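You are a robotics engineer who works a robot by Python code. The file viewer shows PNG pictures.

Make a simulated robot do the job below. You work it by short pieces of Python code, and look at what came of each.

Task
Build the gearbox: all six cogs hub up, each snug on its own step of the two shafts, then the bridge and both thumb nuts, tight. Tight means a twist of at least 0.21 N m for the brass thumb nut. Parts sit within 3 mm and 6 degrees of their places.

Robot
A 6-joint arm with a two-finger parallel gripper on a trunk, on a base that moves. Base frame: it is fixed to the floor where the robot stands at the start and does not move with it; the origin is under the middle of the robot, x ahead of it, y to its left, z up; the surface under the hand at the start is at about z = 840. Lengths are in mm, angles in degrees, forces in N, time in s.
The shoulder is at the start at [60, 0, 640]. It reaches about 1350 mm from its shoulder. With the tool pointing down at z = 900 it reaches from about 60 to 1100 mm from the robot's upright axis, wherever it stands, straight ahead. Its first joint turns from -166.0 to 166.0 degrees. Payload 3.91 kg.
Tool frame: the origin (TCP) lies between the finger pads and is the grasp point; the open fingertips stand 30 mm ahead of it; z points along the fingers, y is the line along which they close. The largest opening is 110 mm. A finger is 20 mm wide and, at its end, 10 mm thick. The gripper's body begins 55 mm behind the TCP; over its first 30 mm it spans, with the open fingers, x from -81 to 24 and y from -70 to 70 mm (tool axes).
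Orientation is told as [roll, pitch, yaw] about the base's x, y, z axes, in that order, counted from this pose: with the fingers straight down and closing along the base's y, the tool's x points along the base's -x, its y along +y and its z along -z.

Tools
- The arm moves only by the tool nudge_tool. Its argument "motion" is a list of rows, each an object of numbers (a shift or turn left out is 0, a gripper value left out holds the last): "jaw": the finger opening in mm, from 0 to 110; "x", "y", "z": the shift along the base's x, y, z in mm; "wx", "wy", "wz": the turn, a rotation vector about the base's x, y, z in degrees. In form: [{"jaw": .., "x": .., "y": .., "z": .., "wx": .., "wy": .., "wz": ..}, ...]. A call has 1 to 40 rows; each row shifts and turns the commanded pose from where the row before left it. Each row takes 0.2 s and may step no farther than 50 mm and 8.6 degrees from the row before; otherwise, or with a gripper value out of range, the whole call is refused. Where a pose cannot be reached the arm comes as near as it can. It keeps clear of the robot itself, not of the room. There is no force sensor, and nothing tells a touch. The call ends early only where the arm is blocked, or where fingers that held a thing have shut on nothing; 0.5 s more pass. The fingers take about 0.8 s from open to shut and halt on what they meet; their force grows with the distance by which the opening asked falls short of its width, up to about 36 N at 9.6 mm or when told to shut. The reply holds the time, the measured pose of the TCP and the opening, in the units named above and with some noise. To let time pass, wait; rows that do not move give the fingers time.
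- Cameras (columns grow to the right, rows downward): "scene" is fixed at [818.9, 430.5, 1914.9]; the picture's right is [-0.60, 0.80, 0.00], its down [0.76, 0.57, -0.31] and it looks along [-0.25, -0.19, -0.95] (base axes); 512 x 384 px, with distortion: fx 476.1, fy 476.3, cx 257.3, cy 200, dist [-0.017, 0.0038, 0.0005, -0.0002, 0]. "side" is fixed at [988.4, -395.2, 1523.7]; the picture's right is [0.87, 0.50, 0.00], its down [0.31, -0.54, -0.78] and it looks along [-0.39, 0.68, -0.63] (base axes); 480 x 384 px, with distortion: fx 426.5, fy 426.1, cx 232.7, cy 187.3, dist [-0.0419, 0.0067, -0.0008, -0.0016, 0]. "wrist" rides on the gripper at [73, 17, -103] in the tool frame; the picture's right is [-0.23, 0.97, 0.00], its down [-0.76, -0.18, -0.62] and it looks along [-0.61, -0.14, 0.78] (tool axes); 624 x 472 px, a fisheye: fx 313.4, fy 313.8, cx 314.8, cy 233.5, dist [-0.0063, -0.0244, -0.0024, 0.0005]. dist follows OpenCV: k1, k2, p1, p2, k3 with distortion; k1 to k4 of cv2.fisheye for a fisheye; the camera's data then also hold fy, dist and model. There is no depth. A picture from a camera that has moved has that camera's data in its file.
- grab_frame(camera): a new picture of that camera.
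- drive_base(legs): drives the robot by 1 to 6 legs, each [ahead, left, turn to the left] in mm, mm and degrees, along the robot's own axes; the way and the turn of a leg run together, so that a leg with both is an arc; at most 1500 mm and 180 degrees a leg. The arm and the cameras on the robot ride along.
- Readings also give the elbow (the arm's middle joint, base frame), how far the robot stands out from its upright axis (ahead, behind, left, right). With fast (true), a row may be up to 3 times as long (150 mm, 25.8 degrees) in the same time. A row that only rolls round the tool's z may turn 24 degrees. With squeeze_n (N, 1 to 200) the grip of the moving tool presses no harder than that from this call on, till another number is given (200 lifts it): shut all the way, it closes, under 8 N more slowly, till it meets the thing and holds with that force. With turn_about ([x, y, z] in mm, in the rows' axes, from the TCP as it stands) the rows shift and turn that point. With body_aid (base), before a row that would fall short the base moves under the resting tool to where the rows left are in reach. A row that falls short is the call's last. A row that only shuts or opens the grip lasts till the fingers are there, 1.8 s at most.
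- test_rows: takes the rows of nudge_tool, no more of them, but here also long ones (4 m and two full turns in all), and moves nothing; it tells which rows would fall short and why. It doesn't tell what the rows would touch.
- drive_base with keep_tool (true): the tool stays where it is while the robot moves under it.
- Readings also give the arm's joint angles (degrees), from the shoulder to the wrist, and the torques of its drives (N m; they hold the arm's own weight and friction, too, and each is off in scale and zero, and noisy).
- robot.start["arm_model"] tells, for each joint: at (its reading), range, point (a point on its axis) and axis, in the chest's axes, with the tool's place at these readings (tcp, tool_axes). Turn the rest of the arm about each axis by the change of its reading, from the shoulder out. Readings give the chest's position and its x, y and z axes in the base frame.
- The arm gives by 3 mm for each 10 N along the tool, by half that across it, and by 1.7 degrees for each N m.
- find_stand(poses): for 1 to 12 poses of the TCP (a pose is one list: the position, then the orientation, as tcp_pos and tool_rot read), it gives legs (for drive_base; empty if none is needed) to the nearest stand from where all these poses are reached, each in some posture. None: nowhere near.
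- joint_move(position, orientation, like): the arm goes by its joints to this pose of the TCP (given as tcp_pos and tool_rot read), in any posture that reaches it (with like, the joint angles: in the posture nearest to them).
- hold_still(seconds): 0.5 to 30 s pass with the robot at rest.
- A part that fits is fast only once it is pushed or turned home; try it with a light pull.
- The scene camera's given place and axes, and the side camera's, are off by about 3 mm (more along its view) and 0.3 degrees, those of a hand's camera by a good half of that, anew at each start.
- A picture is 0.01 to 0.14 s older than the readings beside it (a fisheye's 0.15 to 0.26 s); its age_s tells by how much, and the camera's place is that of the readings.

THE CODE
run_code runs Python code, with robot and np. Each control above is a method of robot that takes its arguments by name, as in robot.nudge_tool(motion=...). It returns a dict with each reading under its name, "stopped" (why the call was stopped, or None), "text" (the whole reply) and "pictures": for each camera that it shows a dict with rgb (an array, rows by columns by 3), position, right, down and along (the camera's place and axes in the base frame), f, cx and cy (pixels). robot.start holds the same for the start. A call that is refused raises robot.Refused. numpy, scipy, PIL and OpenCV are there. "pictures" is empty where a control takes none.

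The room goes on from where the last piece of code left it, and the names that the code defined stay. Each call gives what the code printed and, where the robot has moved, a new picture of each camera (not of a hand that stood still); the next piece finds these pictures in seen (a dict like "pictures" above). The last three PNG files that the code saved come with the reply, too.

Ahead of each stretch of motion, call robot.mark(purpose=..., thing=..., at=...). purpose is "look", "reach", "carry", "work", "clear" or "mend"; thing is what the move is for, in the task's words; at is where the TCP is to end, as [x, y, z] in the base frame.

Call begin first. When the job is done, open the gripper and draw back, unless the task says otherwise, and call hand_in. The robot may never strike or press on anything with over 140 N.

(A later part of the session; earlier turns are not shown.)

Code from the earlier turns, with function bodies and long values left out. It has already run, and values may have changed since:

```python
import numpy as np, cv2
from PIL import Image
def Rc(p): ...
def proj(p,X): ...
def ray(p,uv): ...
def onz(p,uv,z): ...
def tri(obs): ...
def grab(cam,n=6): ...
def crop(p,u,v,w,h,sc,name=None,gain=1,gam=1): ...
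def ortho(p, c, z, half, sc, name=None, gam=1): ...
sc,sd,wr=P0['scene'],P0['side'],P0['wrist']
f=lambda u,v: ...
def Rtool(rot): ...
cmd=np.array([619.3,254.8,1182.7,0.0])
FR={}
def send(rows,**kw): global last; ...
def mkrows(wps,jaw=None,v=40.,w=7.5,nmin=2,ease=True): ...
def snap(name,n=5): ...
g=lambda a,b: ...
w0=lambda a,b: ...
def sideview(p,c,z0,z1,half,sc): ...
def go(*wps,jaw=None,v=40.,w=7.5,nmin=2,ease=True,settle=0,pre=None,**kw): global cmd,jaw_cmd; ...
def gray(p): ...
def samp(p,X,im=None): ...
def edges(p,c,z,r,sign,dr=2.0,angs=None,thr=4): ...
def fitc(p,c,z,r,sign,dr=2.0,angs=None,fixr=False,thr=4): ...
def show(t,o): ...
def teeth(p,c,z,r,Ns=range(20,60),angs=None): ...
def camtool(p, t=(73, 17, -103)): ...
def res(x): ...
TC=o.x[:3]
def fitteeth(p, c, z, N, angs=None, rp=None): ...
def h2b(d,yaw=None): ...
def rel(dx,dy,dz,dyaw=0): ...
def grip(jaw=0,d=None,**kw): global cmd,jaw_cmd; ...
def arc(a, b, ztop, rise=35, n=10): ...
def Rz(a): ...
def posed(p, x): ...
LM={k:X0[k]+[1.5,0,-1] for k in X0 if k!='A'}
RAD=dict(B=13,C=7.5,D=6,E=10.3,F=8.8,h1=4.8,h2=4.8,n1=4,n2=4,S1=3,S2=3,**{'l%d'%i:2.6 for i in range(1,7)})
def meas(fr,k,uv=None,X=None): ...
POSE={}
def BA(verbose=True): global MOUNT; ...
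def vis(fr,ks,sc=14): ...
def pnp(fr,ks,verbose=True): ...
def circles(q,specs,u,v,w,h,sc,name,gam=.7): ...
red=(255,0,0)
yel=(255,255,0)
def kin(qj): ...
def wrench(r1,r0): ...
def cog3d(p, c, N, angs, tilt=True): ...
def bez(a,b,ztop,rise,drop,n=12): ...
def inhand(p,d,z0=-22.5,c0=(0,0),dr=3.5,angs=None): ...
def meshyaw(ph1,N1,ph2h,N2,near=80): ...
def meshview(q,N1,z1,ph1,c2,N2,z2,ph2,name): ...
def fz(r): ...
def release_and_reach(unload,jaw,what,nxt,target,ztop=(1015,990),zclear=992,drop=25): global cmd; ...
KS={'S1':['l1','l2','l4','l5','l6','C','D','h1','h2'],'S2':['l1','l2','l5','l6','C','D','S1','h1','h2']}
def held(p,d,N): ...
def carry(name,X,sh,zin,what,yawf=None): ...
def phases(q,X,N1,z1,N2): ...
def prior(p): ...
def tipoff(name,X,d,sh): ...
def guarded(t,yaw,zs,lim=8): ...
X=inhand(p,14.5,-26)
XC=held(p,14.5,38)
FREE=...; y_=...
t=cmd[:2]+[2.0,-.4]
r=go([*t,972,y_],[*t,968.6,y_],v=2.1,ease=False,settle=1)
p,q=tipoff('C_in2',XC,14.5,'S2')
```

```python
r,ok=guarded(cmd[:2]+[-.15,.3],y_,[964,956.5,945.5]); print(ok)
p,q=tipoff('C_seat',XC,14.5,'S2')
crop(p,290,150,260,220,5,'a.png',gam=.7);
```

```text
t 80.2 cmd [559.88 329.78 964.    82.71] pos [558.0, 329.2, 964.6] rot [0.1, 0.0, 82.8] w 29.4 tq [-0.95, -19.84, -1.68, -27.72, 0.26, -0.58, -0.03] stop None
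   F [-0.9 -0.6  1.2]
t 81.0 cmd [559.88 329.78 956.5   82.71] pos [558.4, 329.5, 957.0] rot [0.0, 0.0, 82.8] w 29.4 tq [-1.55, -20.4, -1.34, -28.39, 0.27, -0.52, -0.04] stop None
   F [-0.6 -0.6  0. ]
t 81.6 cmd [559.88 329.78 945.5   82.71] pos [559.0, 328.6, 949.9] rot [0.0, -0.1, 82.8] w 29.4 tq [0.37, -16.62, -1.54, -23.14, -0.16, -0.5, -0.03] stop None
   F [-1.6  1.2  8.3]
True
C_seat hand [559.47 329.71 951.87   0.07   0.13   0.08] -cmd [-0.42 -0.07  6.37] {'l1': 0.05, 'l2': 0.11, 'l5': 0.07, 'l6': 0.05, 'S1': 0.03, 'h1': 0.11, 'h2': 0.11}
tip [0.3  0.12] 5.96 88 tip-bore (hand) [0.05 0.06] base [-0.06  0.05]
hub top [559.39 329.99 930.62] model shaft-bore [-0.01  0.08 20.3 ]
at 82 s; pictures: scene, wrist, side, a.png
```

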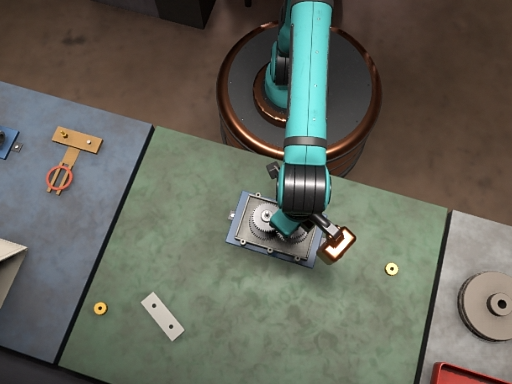

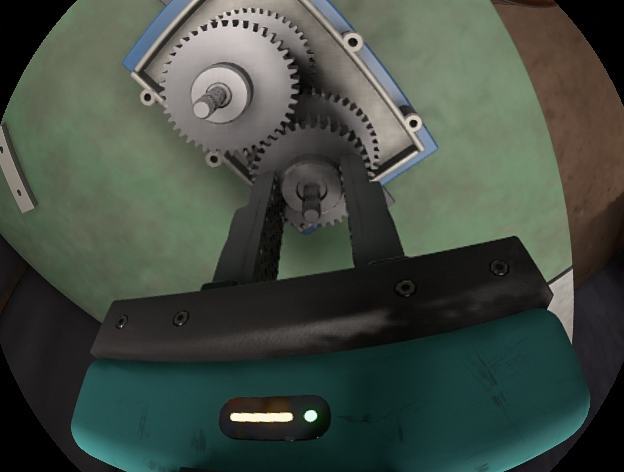

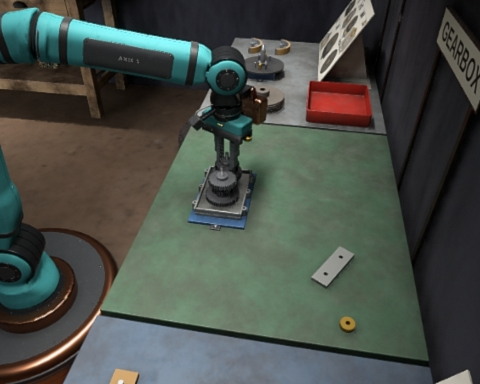

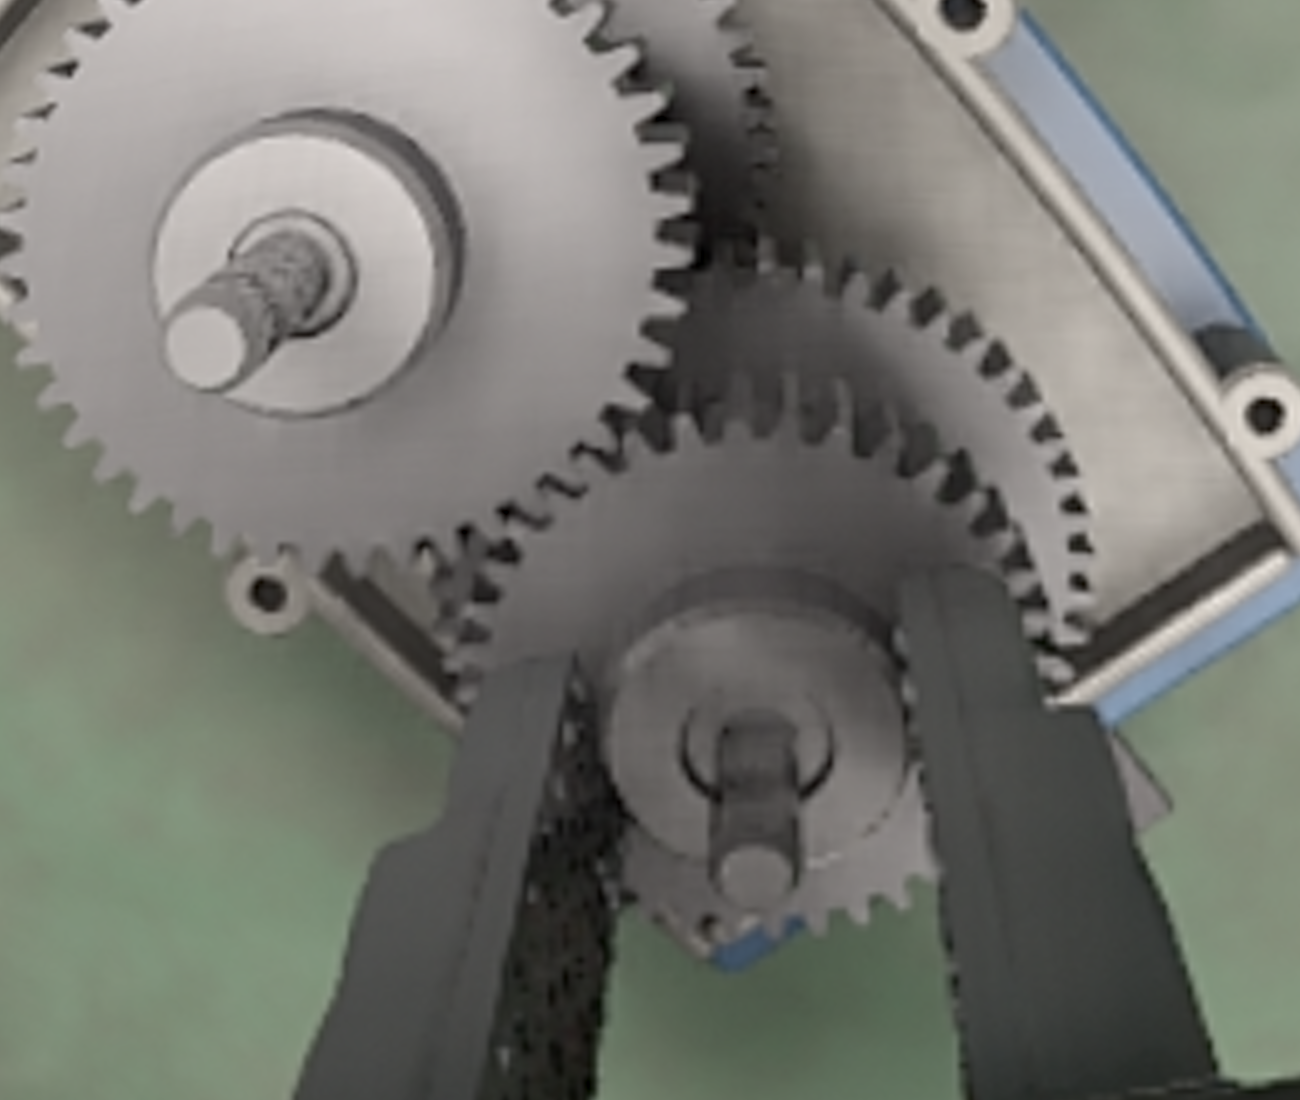

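```python
for fr,ks in(('C_low',['h1','h2','l1','l2','C']),('D_low',['h1','h2','l2','l3','D']),('B_low',['B'])): pnp(fr,ks)
qc=posed(FR['C_low'],POSE['C_low']); qb=posed(FR['B_low'],POSE['B_low']); qd=posed(FR['D_low'],POSE['D_low'])
print(LM['h1'],LM['h2'])
m=(LM['h1']+LM['h2'])/2
ortho(qc,m,m[2],65,7,'a.png',gam=.8)
Q=lambda k:posed(FR[k],POSE[k])
N1,e=tri([(Q('f0'),f(814,803)),(qb,np.array([63.3,231.8])),(Q('A_over'),np.array([9,145]))]); print(N1,e)
N2,e=tri([(Q('f1'),np.array([586,204.5])),(qd,np.array([611,275.5])),(qc,np.array([597,324])),(sc,f(1176,806)),(sd,f(741,409))]); print(N2,e)
Image.fromarray(np.vstack([np.hstack([ortho(k,N1,848,25,8) for k in(Q('f0'),qb,sc,sd)]),np.hstack([ortho(k,N2,848,25,8) for k in(Q('f1'),qd,sc,sd)])])).save('b.png')
```

```text
C_low hand [771.49 228.91 883.67  -0.01   0.25  -0.23] -cmd [ 1.62 -2.05 -0.33] {'h1': 0.08, 'h2': 0.08, 'l1': 0.08, 'l2': 0.07, 'C': 0.12}
D_low hand [758.57 335.15 888.18   0.15   0.31  -0.17] -cmd [ 0.74 -0.52  3.18] {'h1': 0.1, 'h2': 0.08, 'l2': 0.06, 'l3': 0.09, 'D': 0.14}
B_low hand [763.85 132.82 886.97   0.05   0.23  -0.03] -cmd [ 0.35 -1.98  0.97] {'B': 0.0}
[876.75594844 182.98550554 846.42285745] [888.70819366 242.04588013 846.42366797]
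[951.14769014  92.18509976 848.6186837 ] [array([ 0.35, -0.63]), array([ 0.09, -1.23]), array([-0.91,  0.76])]
[489.34877317 561.295274   850.5914512 ] [array([ 0.18, -0.53]), array([1.78, 0.42]), array([ 1.46, -0.62]), array([-0.02,  1.83]), array([0.39, 0.74])]
at 82 s; pictures: a.png, b.png
```

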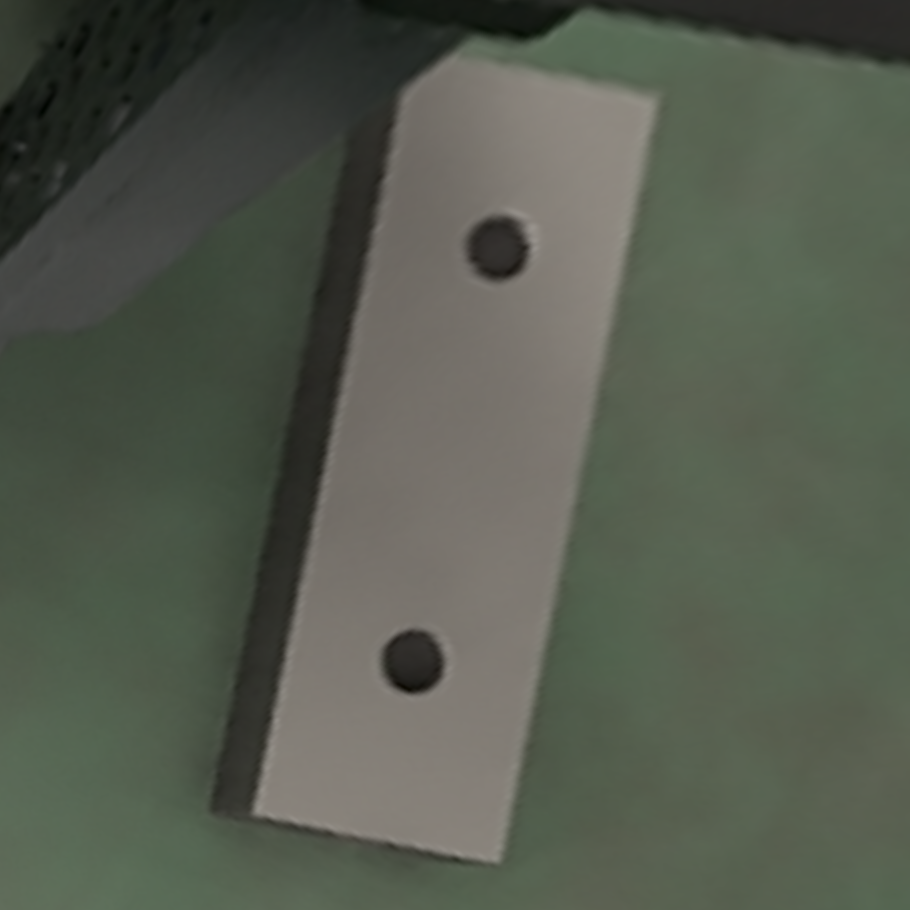

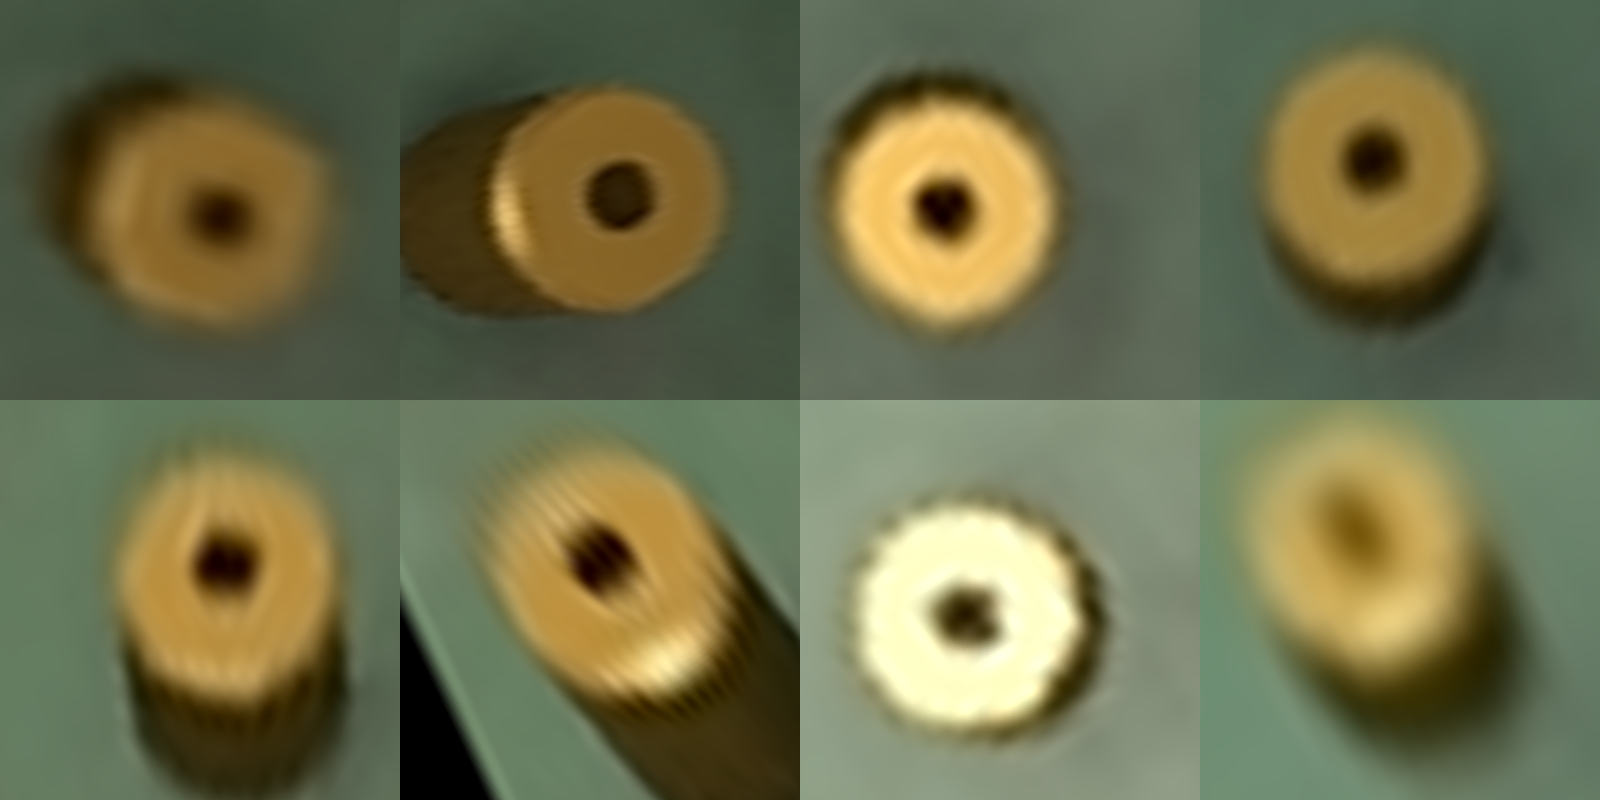

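```python
RAD.update(h1=4.45,h2=4.45)
r=release_and_reach(3.2,54,'last cog','bridge',[881.5,213.8,877,78.7],ztop=(1005,975))
p=snap('Br_low'); qh=camtool(p,TC)
def holes(p,z0,c0=(0,0),dr=3.):
    qh=camtool(p,TC); C=qh['position']
    H=[fitc(qh,[c0[0]+sx*30.15,c0[1]],z0,4.5,1,dr) for sx in(-1,1)]
    k=60.3/np.linalg.norm(H[0]['c']-H[1]['c']); X=[C+(np.r_[h['c'],z0]-C)*k for h in H]
    print('holes',np.round(X,2).tolist(),'d',[round(h['d']*k,2) for h in H],[h['n'] for h in H],[round(h['mad'],2) for h in H],'angle',np.degrees(np.arctan2(*(X[1]-X[0])[1::-1])).round(2)); return np.array(X)
HB=holes(p,-30.5)
crop(p,312,170,280,240,4,'a.png',gam=.8);
```

```text
t 83.3 cmd [559.88 329.78 992.    82.71] pos [558.3, 328.1, 991.3] rot [0.1, 0.0, 82.8] w 54.3 tq [-0.43, -20.07, -1.38, -26.64, 0.35, -0.22, -0.09] stop None
t 86.7 cmd [881.5 213.8 877.   78.7] pos [879.9, 211.9, 877.9] rot [0.1, 0.0, 78.8] w 54.3 tq [-1.45, -40.53, -1.17, -26.59, 0.25, -0.27, -0.02] stop None
holes [[-29.76, -1.57, -30.71], [30.54, -1.85, -30.71]] d [np.float64(9.28), np.float64(9.24)] [90, 90] [np.float64(0.05), np.float64(0.12)] angle -0.26
at 87 s; pictures: scene, wrist, side, a.png
```

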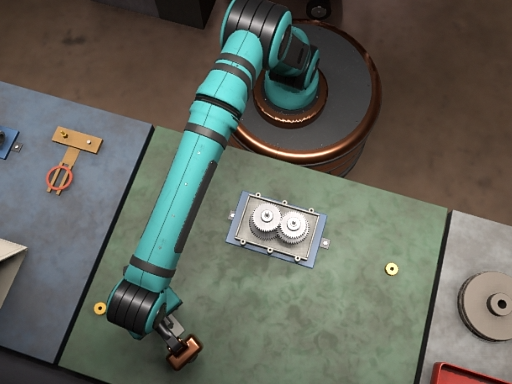

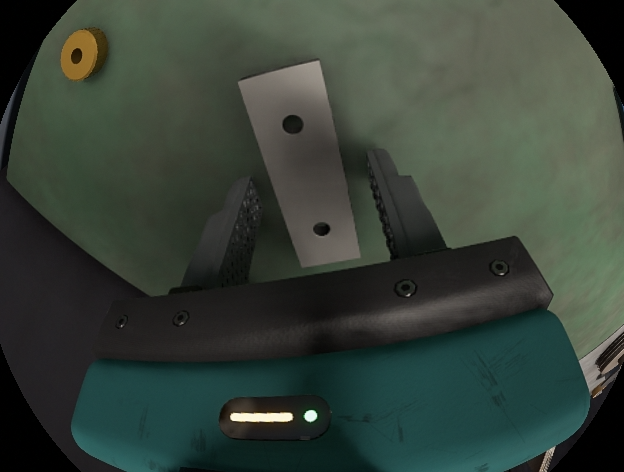

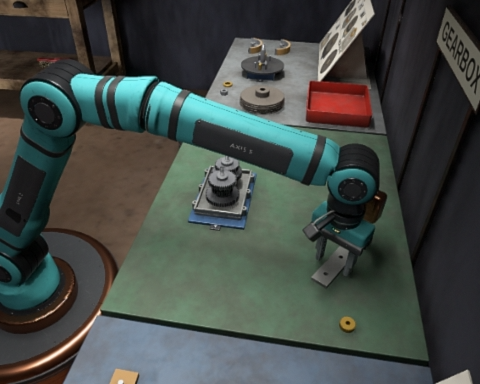

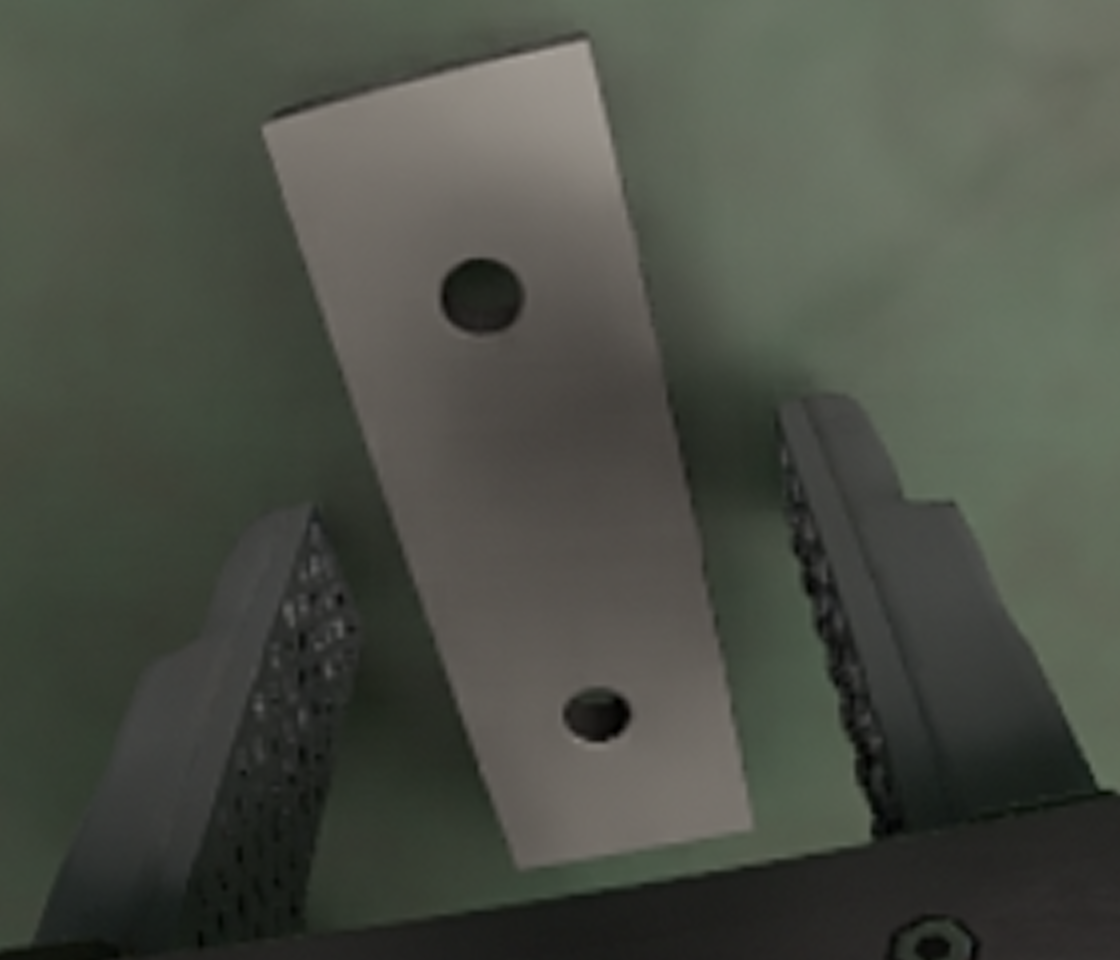

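```python
r=grip(0,rel(.3,-1.7,-6.7,-.2))
p=snap('Br_grip'); HB=holes(p,-24)
KS['Br']=['l1','l2','l3','l4','l5','l6']
def bridge_err(name):
    p=snap(name); q=pnp(name,KS['Br']); W=q['H']+HB@q['R'].T; S=np.array([LM['S1'],LM['S2']])
    e=(S-W); ang=np.degrees(np.arctan2(*(S[1]-S[0])[1::-1])-np.arctan2(*(W[1]-W[0])[1::-1])); print('err',e.round(2).tolist(),'mean',e.mean(0).round(2),'ang',round(ang,2))
    circles(q,[(s_,s_[2],3,red) for s_ in S]+[(w_,w_[2],4.62,yel) for w_ in W],311,165,200,200,6,'a.png'); return p,q,e.mean(0),ang
if 32<r['grip_width']<38:
    M=(LM['S1']+LM['S2'])/2; th=np.degrees(np.arctan2(*(LM['S2']-LM['S1'])[1::-1])); yb=th-np.degrees(np.arctan2(*(HB[1]-HB[0])[1::-1]))
    t=M[:2]-h2b(HB.mean(0)[:2],yb)+[.5,.5]
    robot.mark(purpose='carry',thing='bridge',at=[float(M[0]),float(M[1]),961.])
    FREE=go(*bez(cmd,[*t,987,yb],(1020,1030),20,14),v=30,settle=3)
    p,q,e,ang=bridge_err('Br_over'); holes(p,HB[0,2],HB.mean(0),1.)
```

```text
t 87.5 cmd [883.23 213.76 870.3   78.5 ] pos [882.8, 213.3, 873.5] rot [0.1, 0.0, 78.8] w 35.2 tq [-1.35, -37.95, -1.14, -24.31, 0.15, -0.22, -0.06] stop None
holes [[-29.79, -0.13, -25.93], [30.51, -0.05, -25.93]] d [np.float64(9.3), np.float64(9.01)] [90, 90] [np.float64(0.05), np.float64(0.06)] angle 0.08
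t 91.2 cmd [569.95 301.74 987.   109.33] pos [566.1, 302.9, 988.6] rot [0.0, 0.0, 109.2] w 35.2 tq [-0.82, -19.01, -1.69, -27.33, 0.25, -0.15, -0.01] stop None
Br_over hand [568.04 303.16 988.09  -0.04   0.24  -0.2 ] -cmd [-1.9   1.42  1.09] {'l1': 0.15, 'l2': 0.02, 'l4': 0.13, 'l5': 0.1, 'l6': 0.02}
err [[1.62, -1.88, -11.21], [1.4, -1.91, -11.25]] mean [  1.51  -1.9  -11.23] ang 0.2
holes [[-29.65, -0.3, -26.28], [30.65, -0.03, -26.28]] d [np.float64(9.24), np.float64(9.29)] [90, 73] [np.float64(0.05), np.float64(0.09)] angle 0.25
at 91 s; pictures: scene, wrist, side, a.png
```

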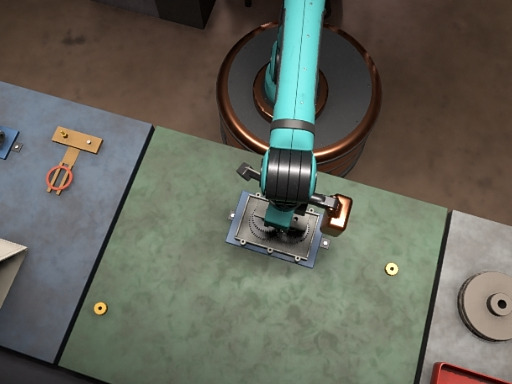

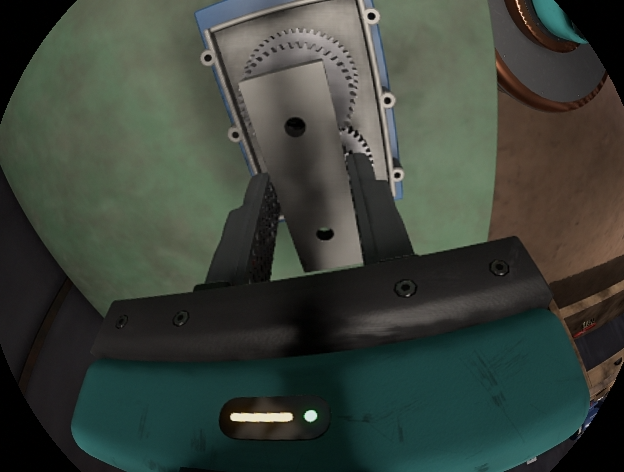

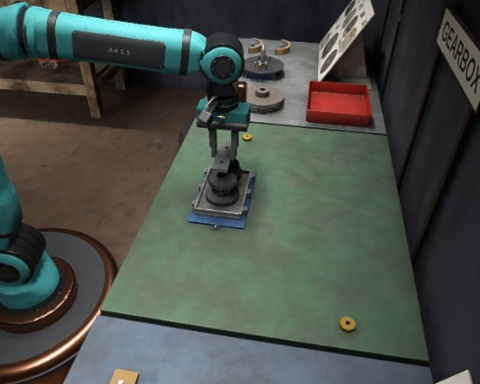

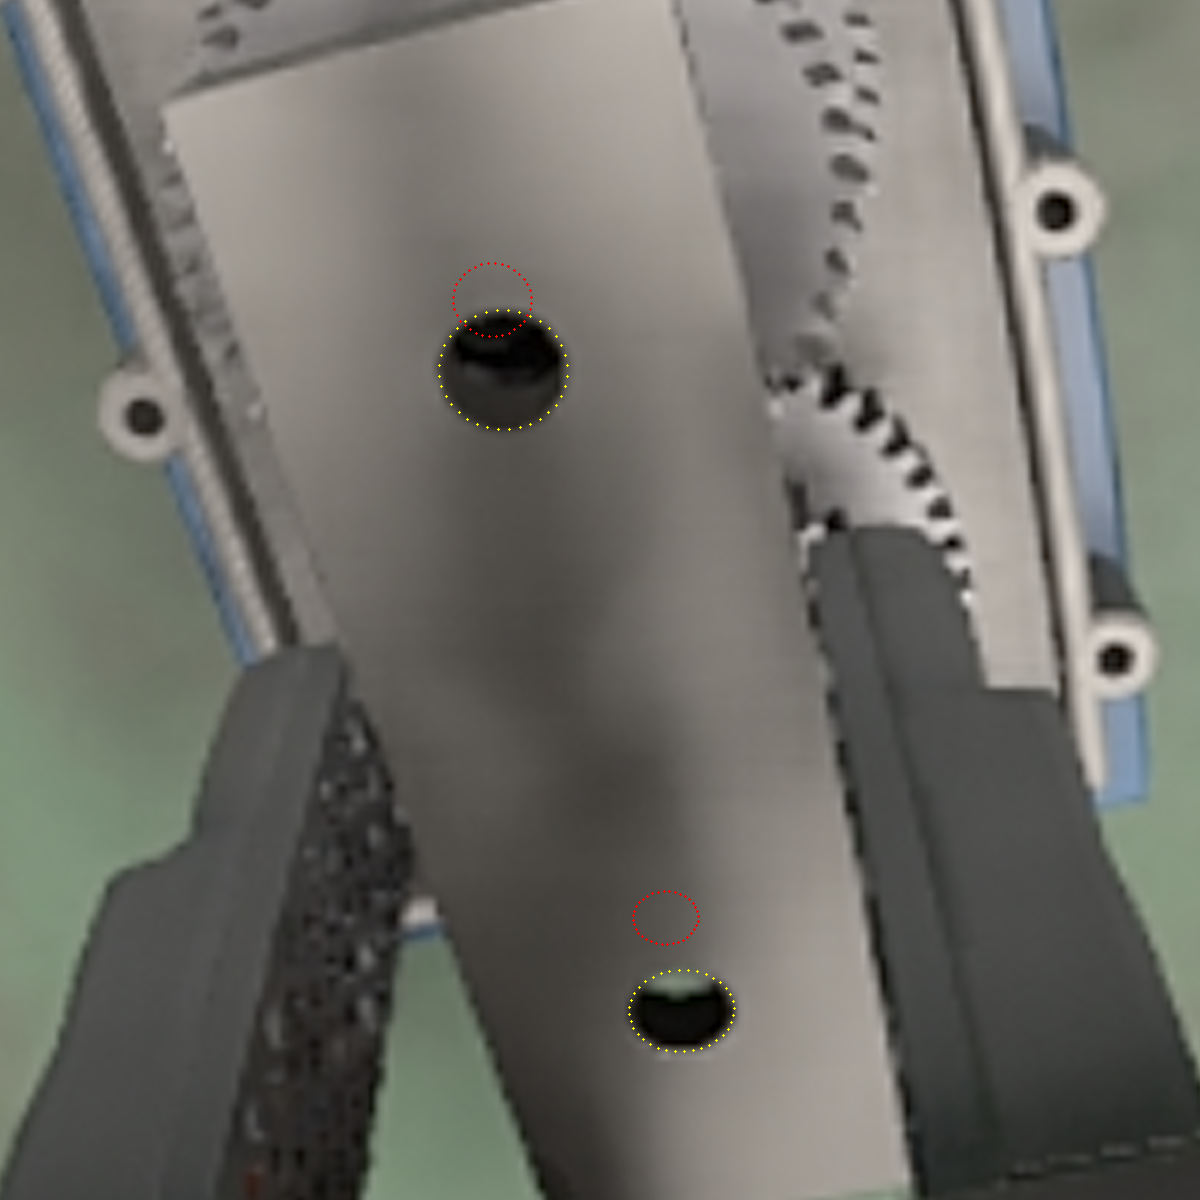

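```python
t=cmd[:2]+[1.5,-1.9]; yb=cmd[3]+.1
r=go([*t,986,yb],[*t,980.5,yb],v=2.8,ease=False,settle=1); print(wrench(r,FREE)[3])
if fz(r)<4:
    r,ok=guarded(t,yb,[971,959.3]); print(ok)
p,q,e,ang=bridge_err('Br_seat')
```

```text
t 92.2 cmd [571.45 299.84 980.5  109.43] pos [569.4, 300.1, 981.5] rot [0.1, -0.2, 109.2] w 35.2 tq [1.27, -18.66, -1.39, -26.51, -0.19, -0.16, -0.06] stop None
[-1.1  1.8  1.1]
t 93.0 cmd [571.45 299.84 971.   109.43] pos [569.8, 300.8, 972.8] rot [0.2, -0.2, 109.3] w 35.2 tq [1.21, -18.0, -1.45, -26.14, -0.51, -0.48, -0.07] stop None
   F [-2.8  2.1  2.1]
t 93.6 cmd [571.45 299.84 959.3  109.43] pos [568.5, 301.2, 963.1] rot [0.2, -0.2, 109.3] w 35.2 tq [3.29, -15.06, -1.54, -22.14, -1.51, -0.49, 0.03] stop None
   F [-4.8  5.7  8.6]
True
Br_seat hand [570.06 300.86 966.67   0.29   0.25  -0.19] -cmd [-1.38  1.02  7.37] {'l1': 0.09, 'l2': 0.25, 'l3': 0.5, 'l4': 0.13, 'l5': 0.08, 'l6': 0.17}
err [[-0.45, 0.24, 10.37], [-0.56, 0.26, 9.99]] mean [-0.5   0.25 10.18] ang 0.09
at 94 s; pictures: scene, wrist, side, a.png
```

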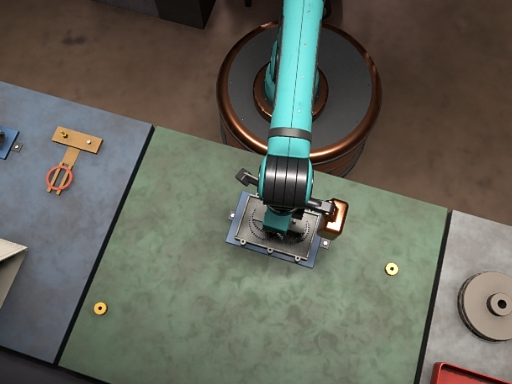

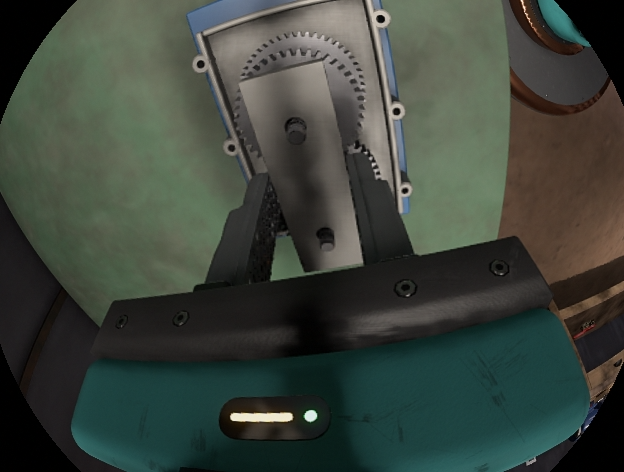

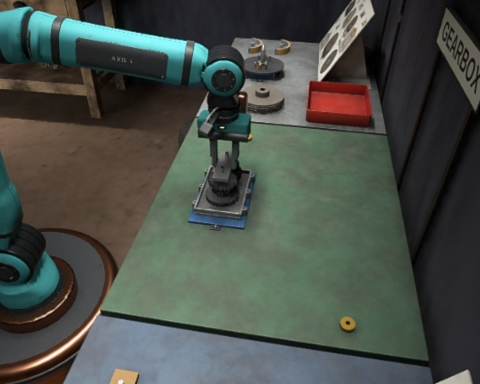

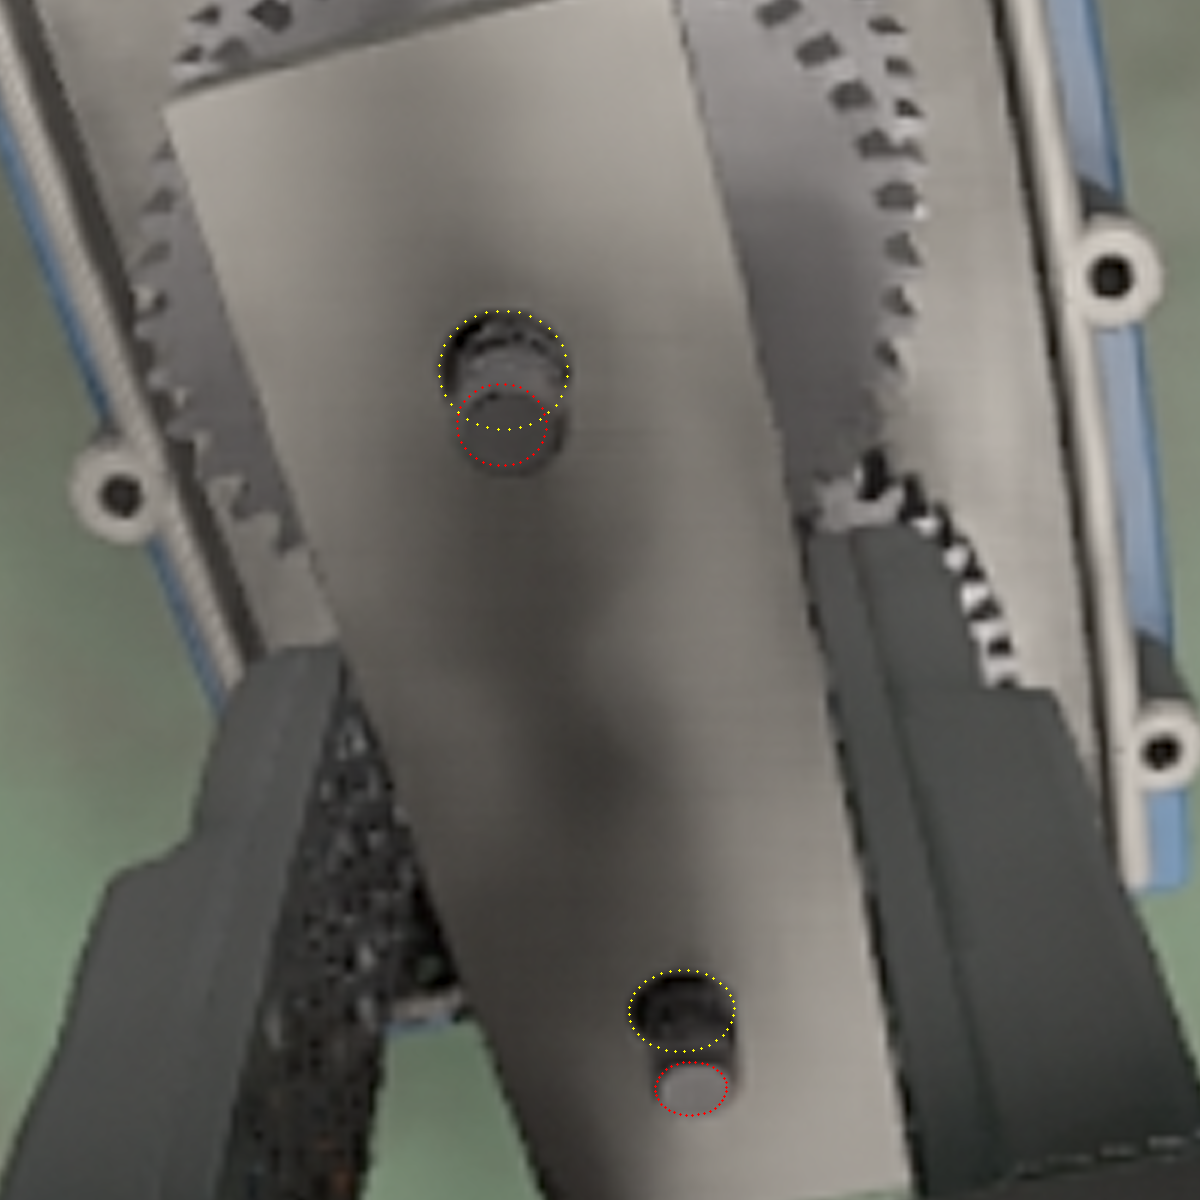

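```python
r=go(cmd+[-.8,.9,-.5,0],nmin=1,ease=False,settle=2); print(wrench(r,FREE)[3])
p,q,e,ang=bridge_err('Br_seat2')
qb2=pnp('Br_low',['h1','h2'])
c=onz(qb2,[77,57],850)[0]; o=fitc(qb2,c,850,4.2,1,2); show('nut hole',o)
o2=fitc(qb,onz(qb,[63.3,231.8],850)[0],850,4.2,1,2.5); show('',o2)
N1,e=tri([(qb2,o['uv']),(qb,o2['uv'])]); print(N1,e)
print('bench far edge',onz(sc,[f(176,1097),f(340,1150)],843),onz(sd,[f(1284,1080),f(1160,405)],843))
print('sign',tri([(sd,f(1340,25)),(sd,f(1340,25.1))]) if 0 else '')
ortho(qb2,N1,N1[2],25,16,'b.png',gam=.8);
```

```text
t 94.3 cmd [570.65 300.74 958.8  109.43] pos [568.3, 301.2, 963.1] rot [0.0, -0.1, 109.3] w 35.2 tq [2.39, -14.16, -1.5, -17.33, -0.74, 0.14, -0.01] stop None
[-0.9  4.5 14.1]
Br_seat2 hand [570.38 301.1  963.64   0.02   0.27  -0.14] -cmd [-0.26  0.36  4.84] {'l1': 0.16, 'l2': 0.03, 'l4': 0.15, 'l5': 0.06, 'l6': 0.09}
err [[-0.79, 0.11, 13.28], [-0.84, 0.14, 13.16]] mean [-0.81  0.13 13.22] ang 0.04
Br_low hand [881.13 212.49 877.04   0.05   0.23   0.06] -cmd [-0.37 -1.31  0.04] {'h1': 0.05, 'h2': 0.07}
nut hole {'c': array([952.56,  91.59]), 'd': np.float64(8.66), 'n': np.int64(90), 'mad': np.float64(0.05), 'uv': array([76.  , 55.63])}
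 {'c': array([950.52,  92.32]), 'd': np.float64(8.37), 'n': np.int64(90), 'mad': np.float64(0.1), 'uv': array([ 62.94, 231.57])}
[952.15933259  92.04854351 849.61409963] [array([ 1.2 , -0.03]), array([-0.79,  0.1 ])]
bench far edge [[1087.23635004  100.66427054  843.        ]
 [1043.16850587  217.9400951   843.        ]] [[1092.39596268   96.75827089  843.        ]
 [ 845.03865151  794.6850088   843.        ]]
sign
at 94 s; pictures: scene, wrist, side, a.png, b.png
```

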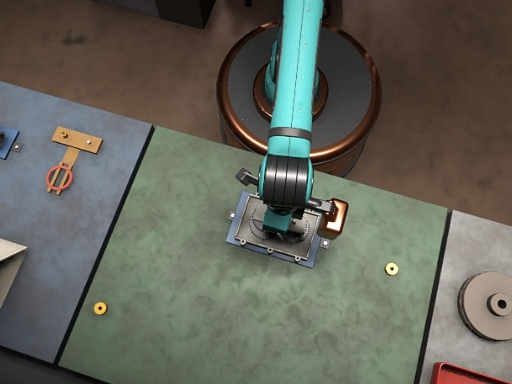

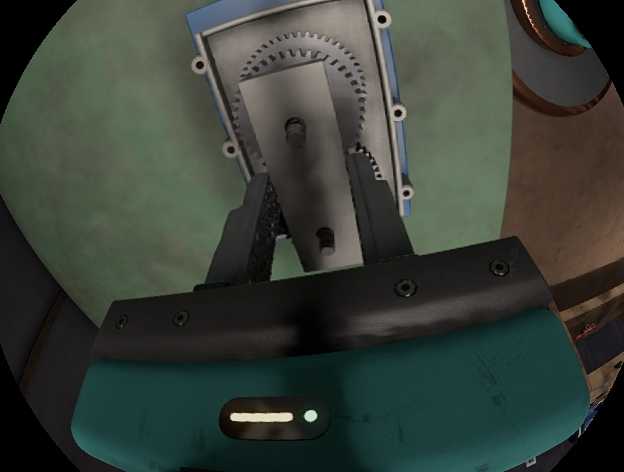

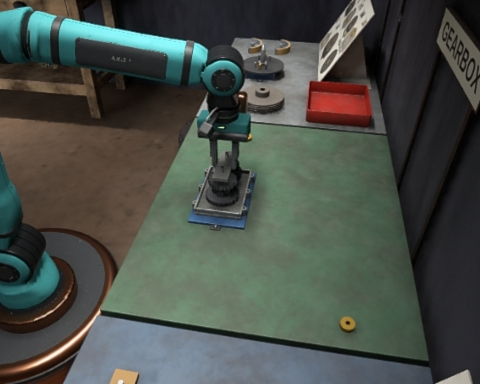

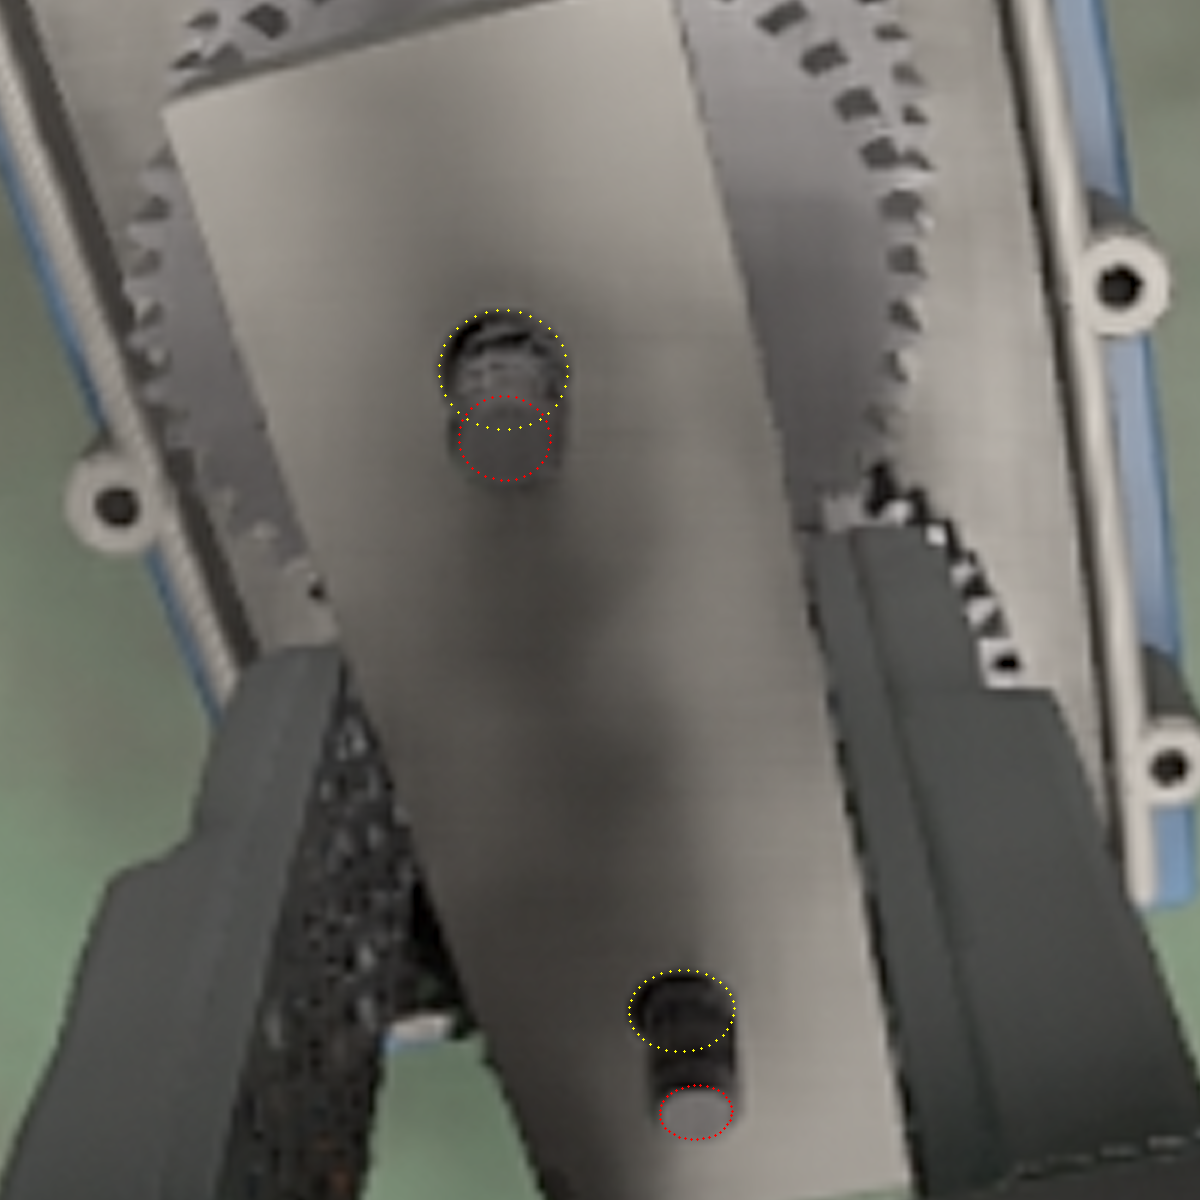

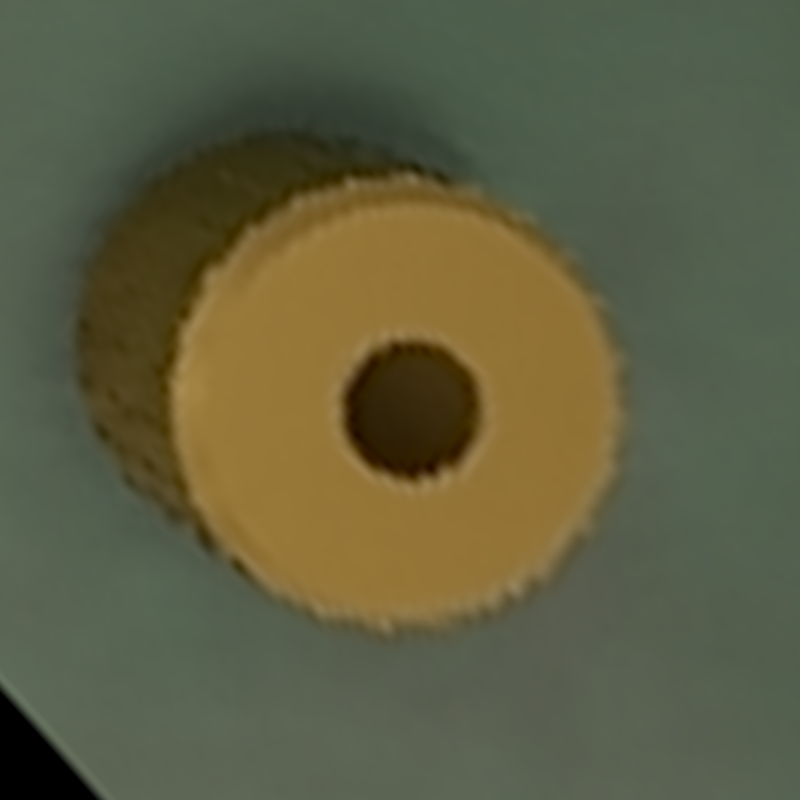

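```python
r=release_and_reach(4.0,46,'bridge','first thumb nut',[952.8,92.6,878,150],ztop=(1005,975))
print(r['text'])
p=snap('N1_low'); X=inhand(p,8.6,-28.5); qh=camtool(p,TC)
ortho(qh,[0,0],-28.5,25,18,'a.png',gam=.8);
```

```text
t 95.8 cmd [570.65 300.74 992.   109.43] pos [571.1, 300.1, 993.9] rot [0.1, -0.2, 109.4] w 46.1 tq [-1.1, -19.11, -1.17, -26.37, 0.26, -0.17, -0.07] stop None
t 99.6 cmd [952.8  92.6 878.  150. ] pos [952.7, 90.8, 879.9] rot [0.0, 0.1, 150.1] w 46.1 tq [-0.74, -44.75, -1.41, -25.84, 0.38, -0.11, -0.07] stop None
time: 99.6
tcp_pos: [952.7, 90.8, 879.9]
tool_rot: [0.0, 0.1, 150.1]
grip_width: 46.1
joint angles: [-5.8, 30.8, 0.0, 67.7, 0.0, 81.2, -144.1]
joint torques: [-0.74, -44.75, -1.41, -25.84, 0.38, -0.11, -0.07]
elbow: [398.6, 35.6, 1123.1]
joints allow a turn about the tool's z of: [310.0, -20.0]
robot x, y, heading: [-0.2, -0.2, 0.0]
stands out: [1032.0, 304.0, 305.0, 305.0]
chest position: [63.4, 1.4, 638.7]
chest axes: [[1.0, 0.0, -0.0055], [0.0, 1.0, -0.0005], [0.0055, 0.0005, 1.0]]
in hand [  2.5    0.61 -30.53] (at z0: [1.38 0.88] d 8.47 n 90 mad 0.09 )
at 100 s; pictures: scene, wrist, side, a.png
```

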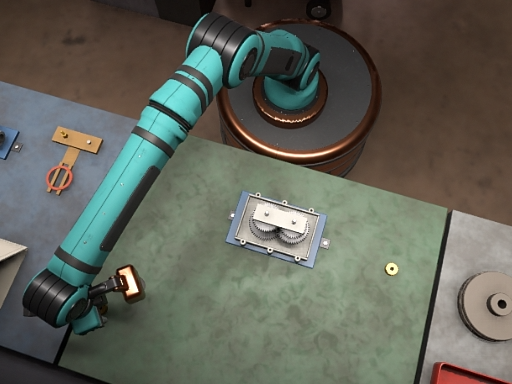

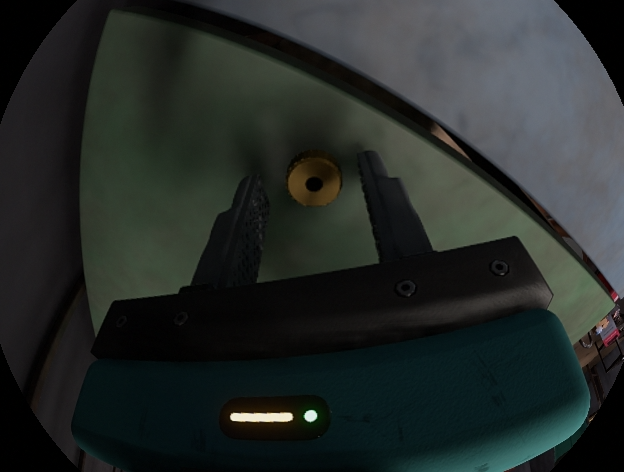

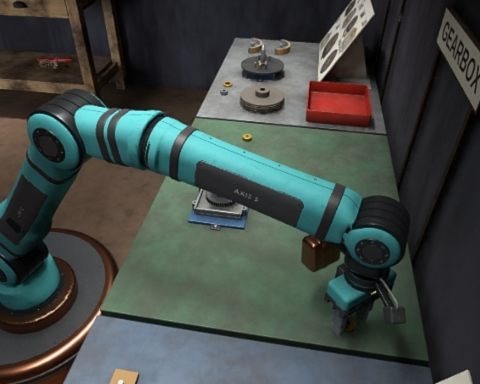

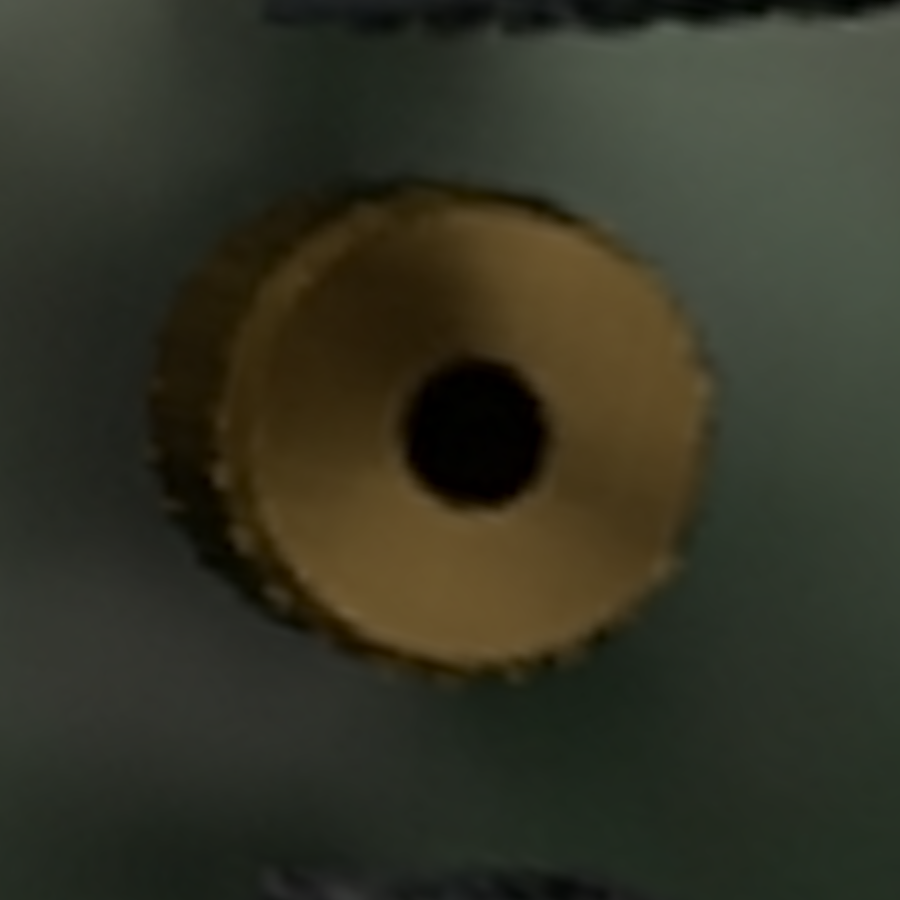

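```python
r=grip(0,rel(1.7,.8,-7.2),squeeze_n=16)
p=snap('N1_grip'); XN=inhand(p,8.6,-23); qh=camtool(p,TC)
show('face',fitc(qh,XN,-23,12.6,-1,1.2,thr=2))
ortho(qh,[0,0],-23,25,18,'b.png',gam=.7)
if 25<r['grip_width']<30:
    robot.mark(purpose='carry',thing='first thumb nut',at=[579.4,273.2,980])
    t=LM['S1'][:2]+[1,0]
    wps=bez(cmd,[*t,988,188],(1020,1030),20,14)
    rows,_=mkrows(wps,v=32); print(robot.test_rows(motion=rows+[dict(wz=-320.)])['text'])
```

```text
t 102.1 cmd [950.93  92.76 870.8  150.  ] pos [951.3, 91.1, 873.0] rot [0.2, 0.1, 150.0] w 26.8 tq [-1.81, -43.98, -1.35, -24.51, 0.26, 0.03, -0.03] stop None
in hand [ -0.06   0.11 -20.86] (at z0: [ 1.16 -0.21] d 8.75 n 83 mad 0.1 )
face {'c': array([ 1.33, -0.3 ]), 'd': np.float64(26.0), 'n': np.int64(62), 'mad': np.float64(0.14), 'uv': array([311.16, 190.05])}
every row is in reach
at 102 s; pictures: scene, wrist, side, b.png
```

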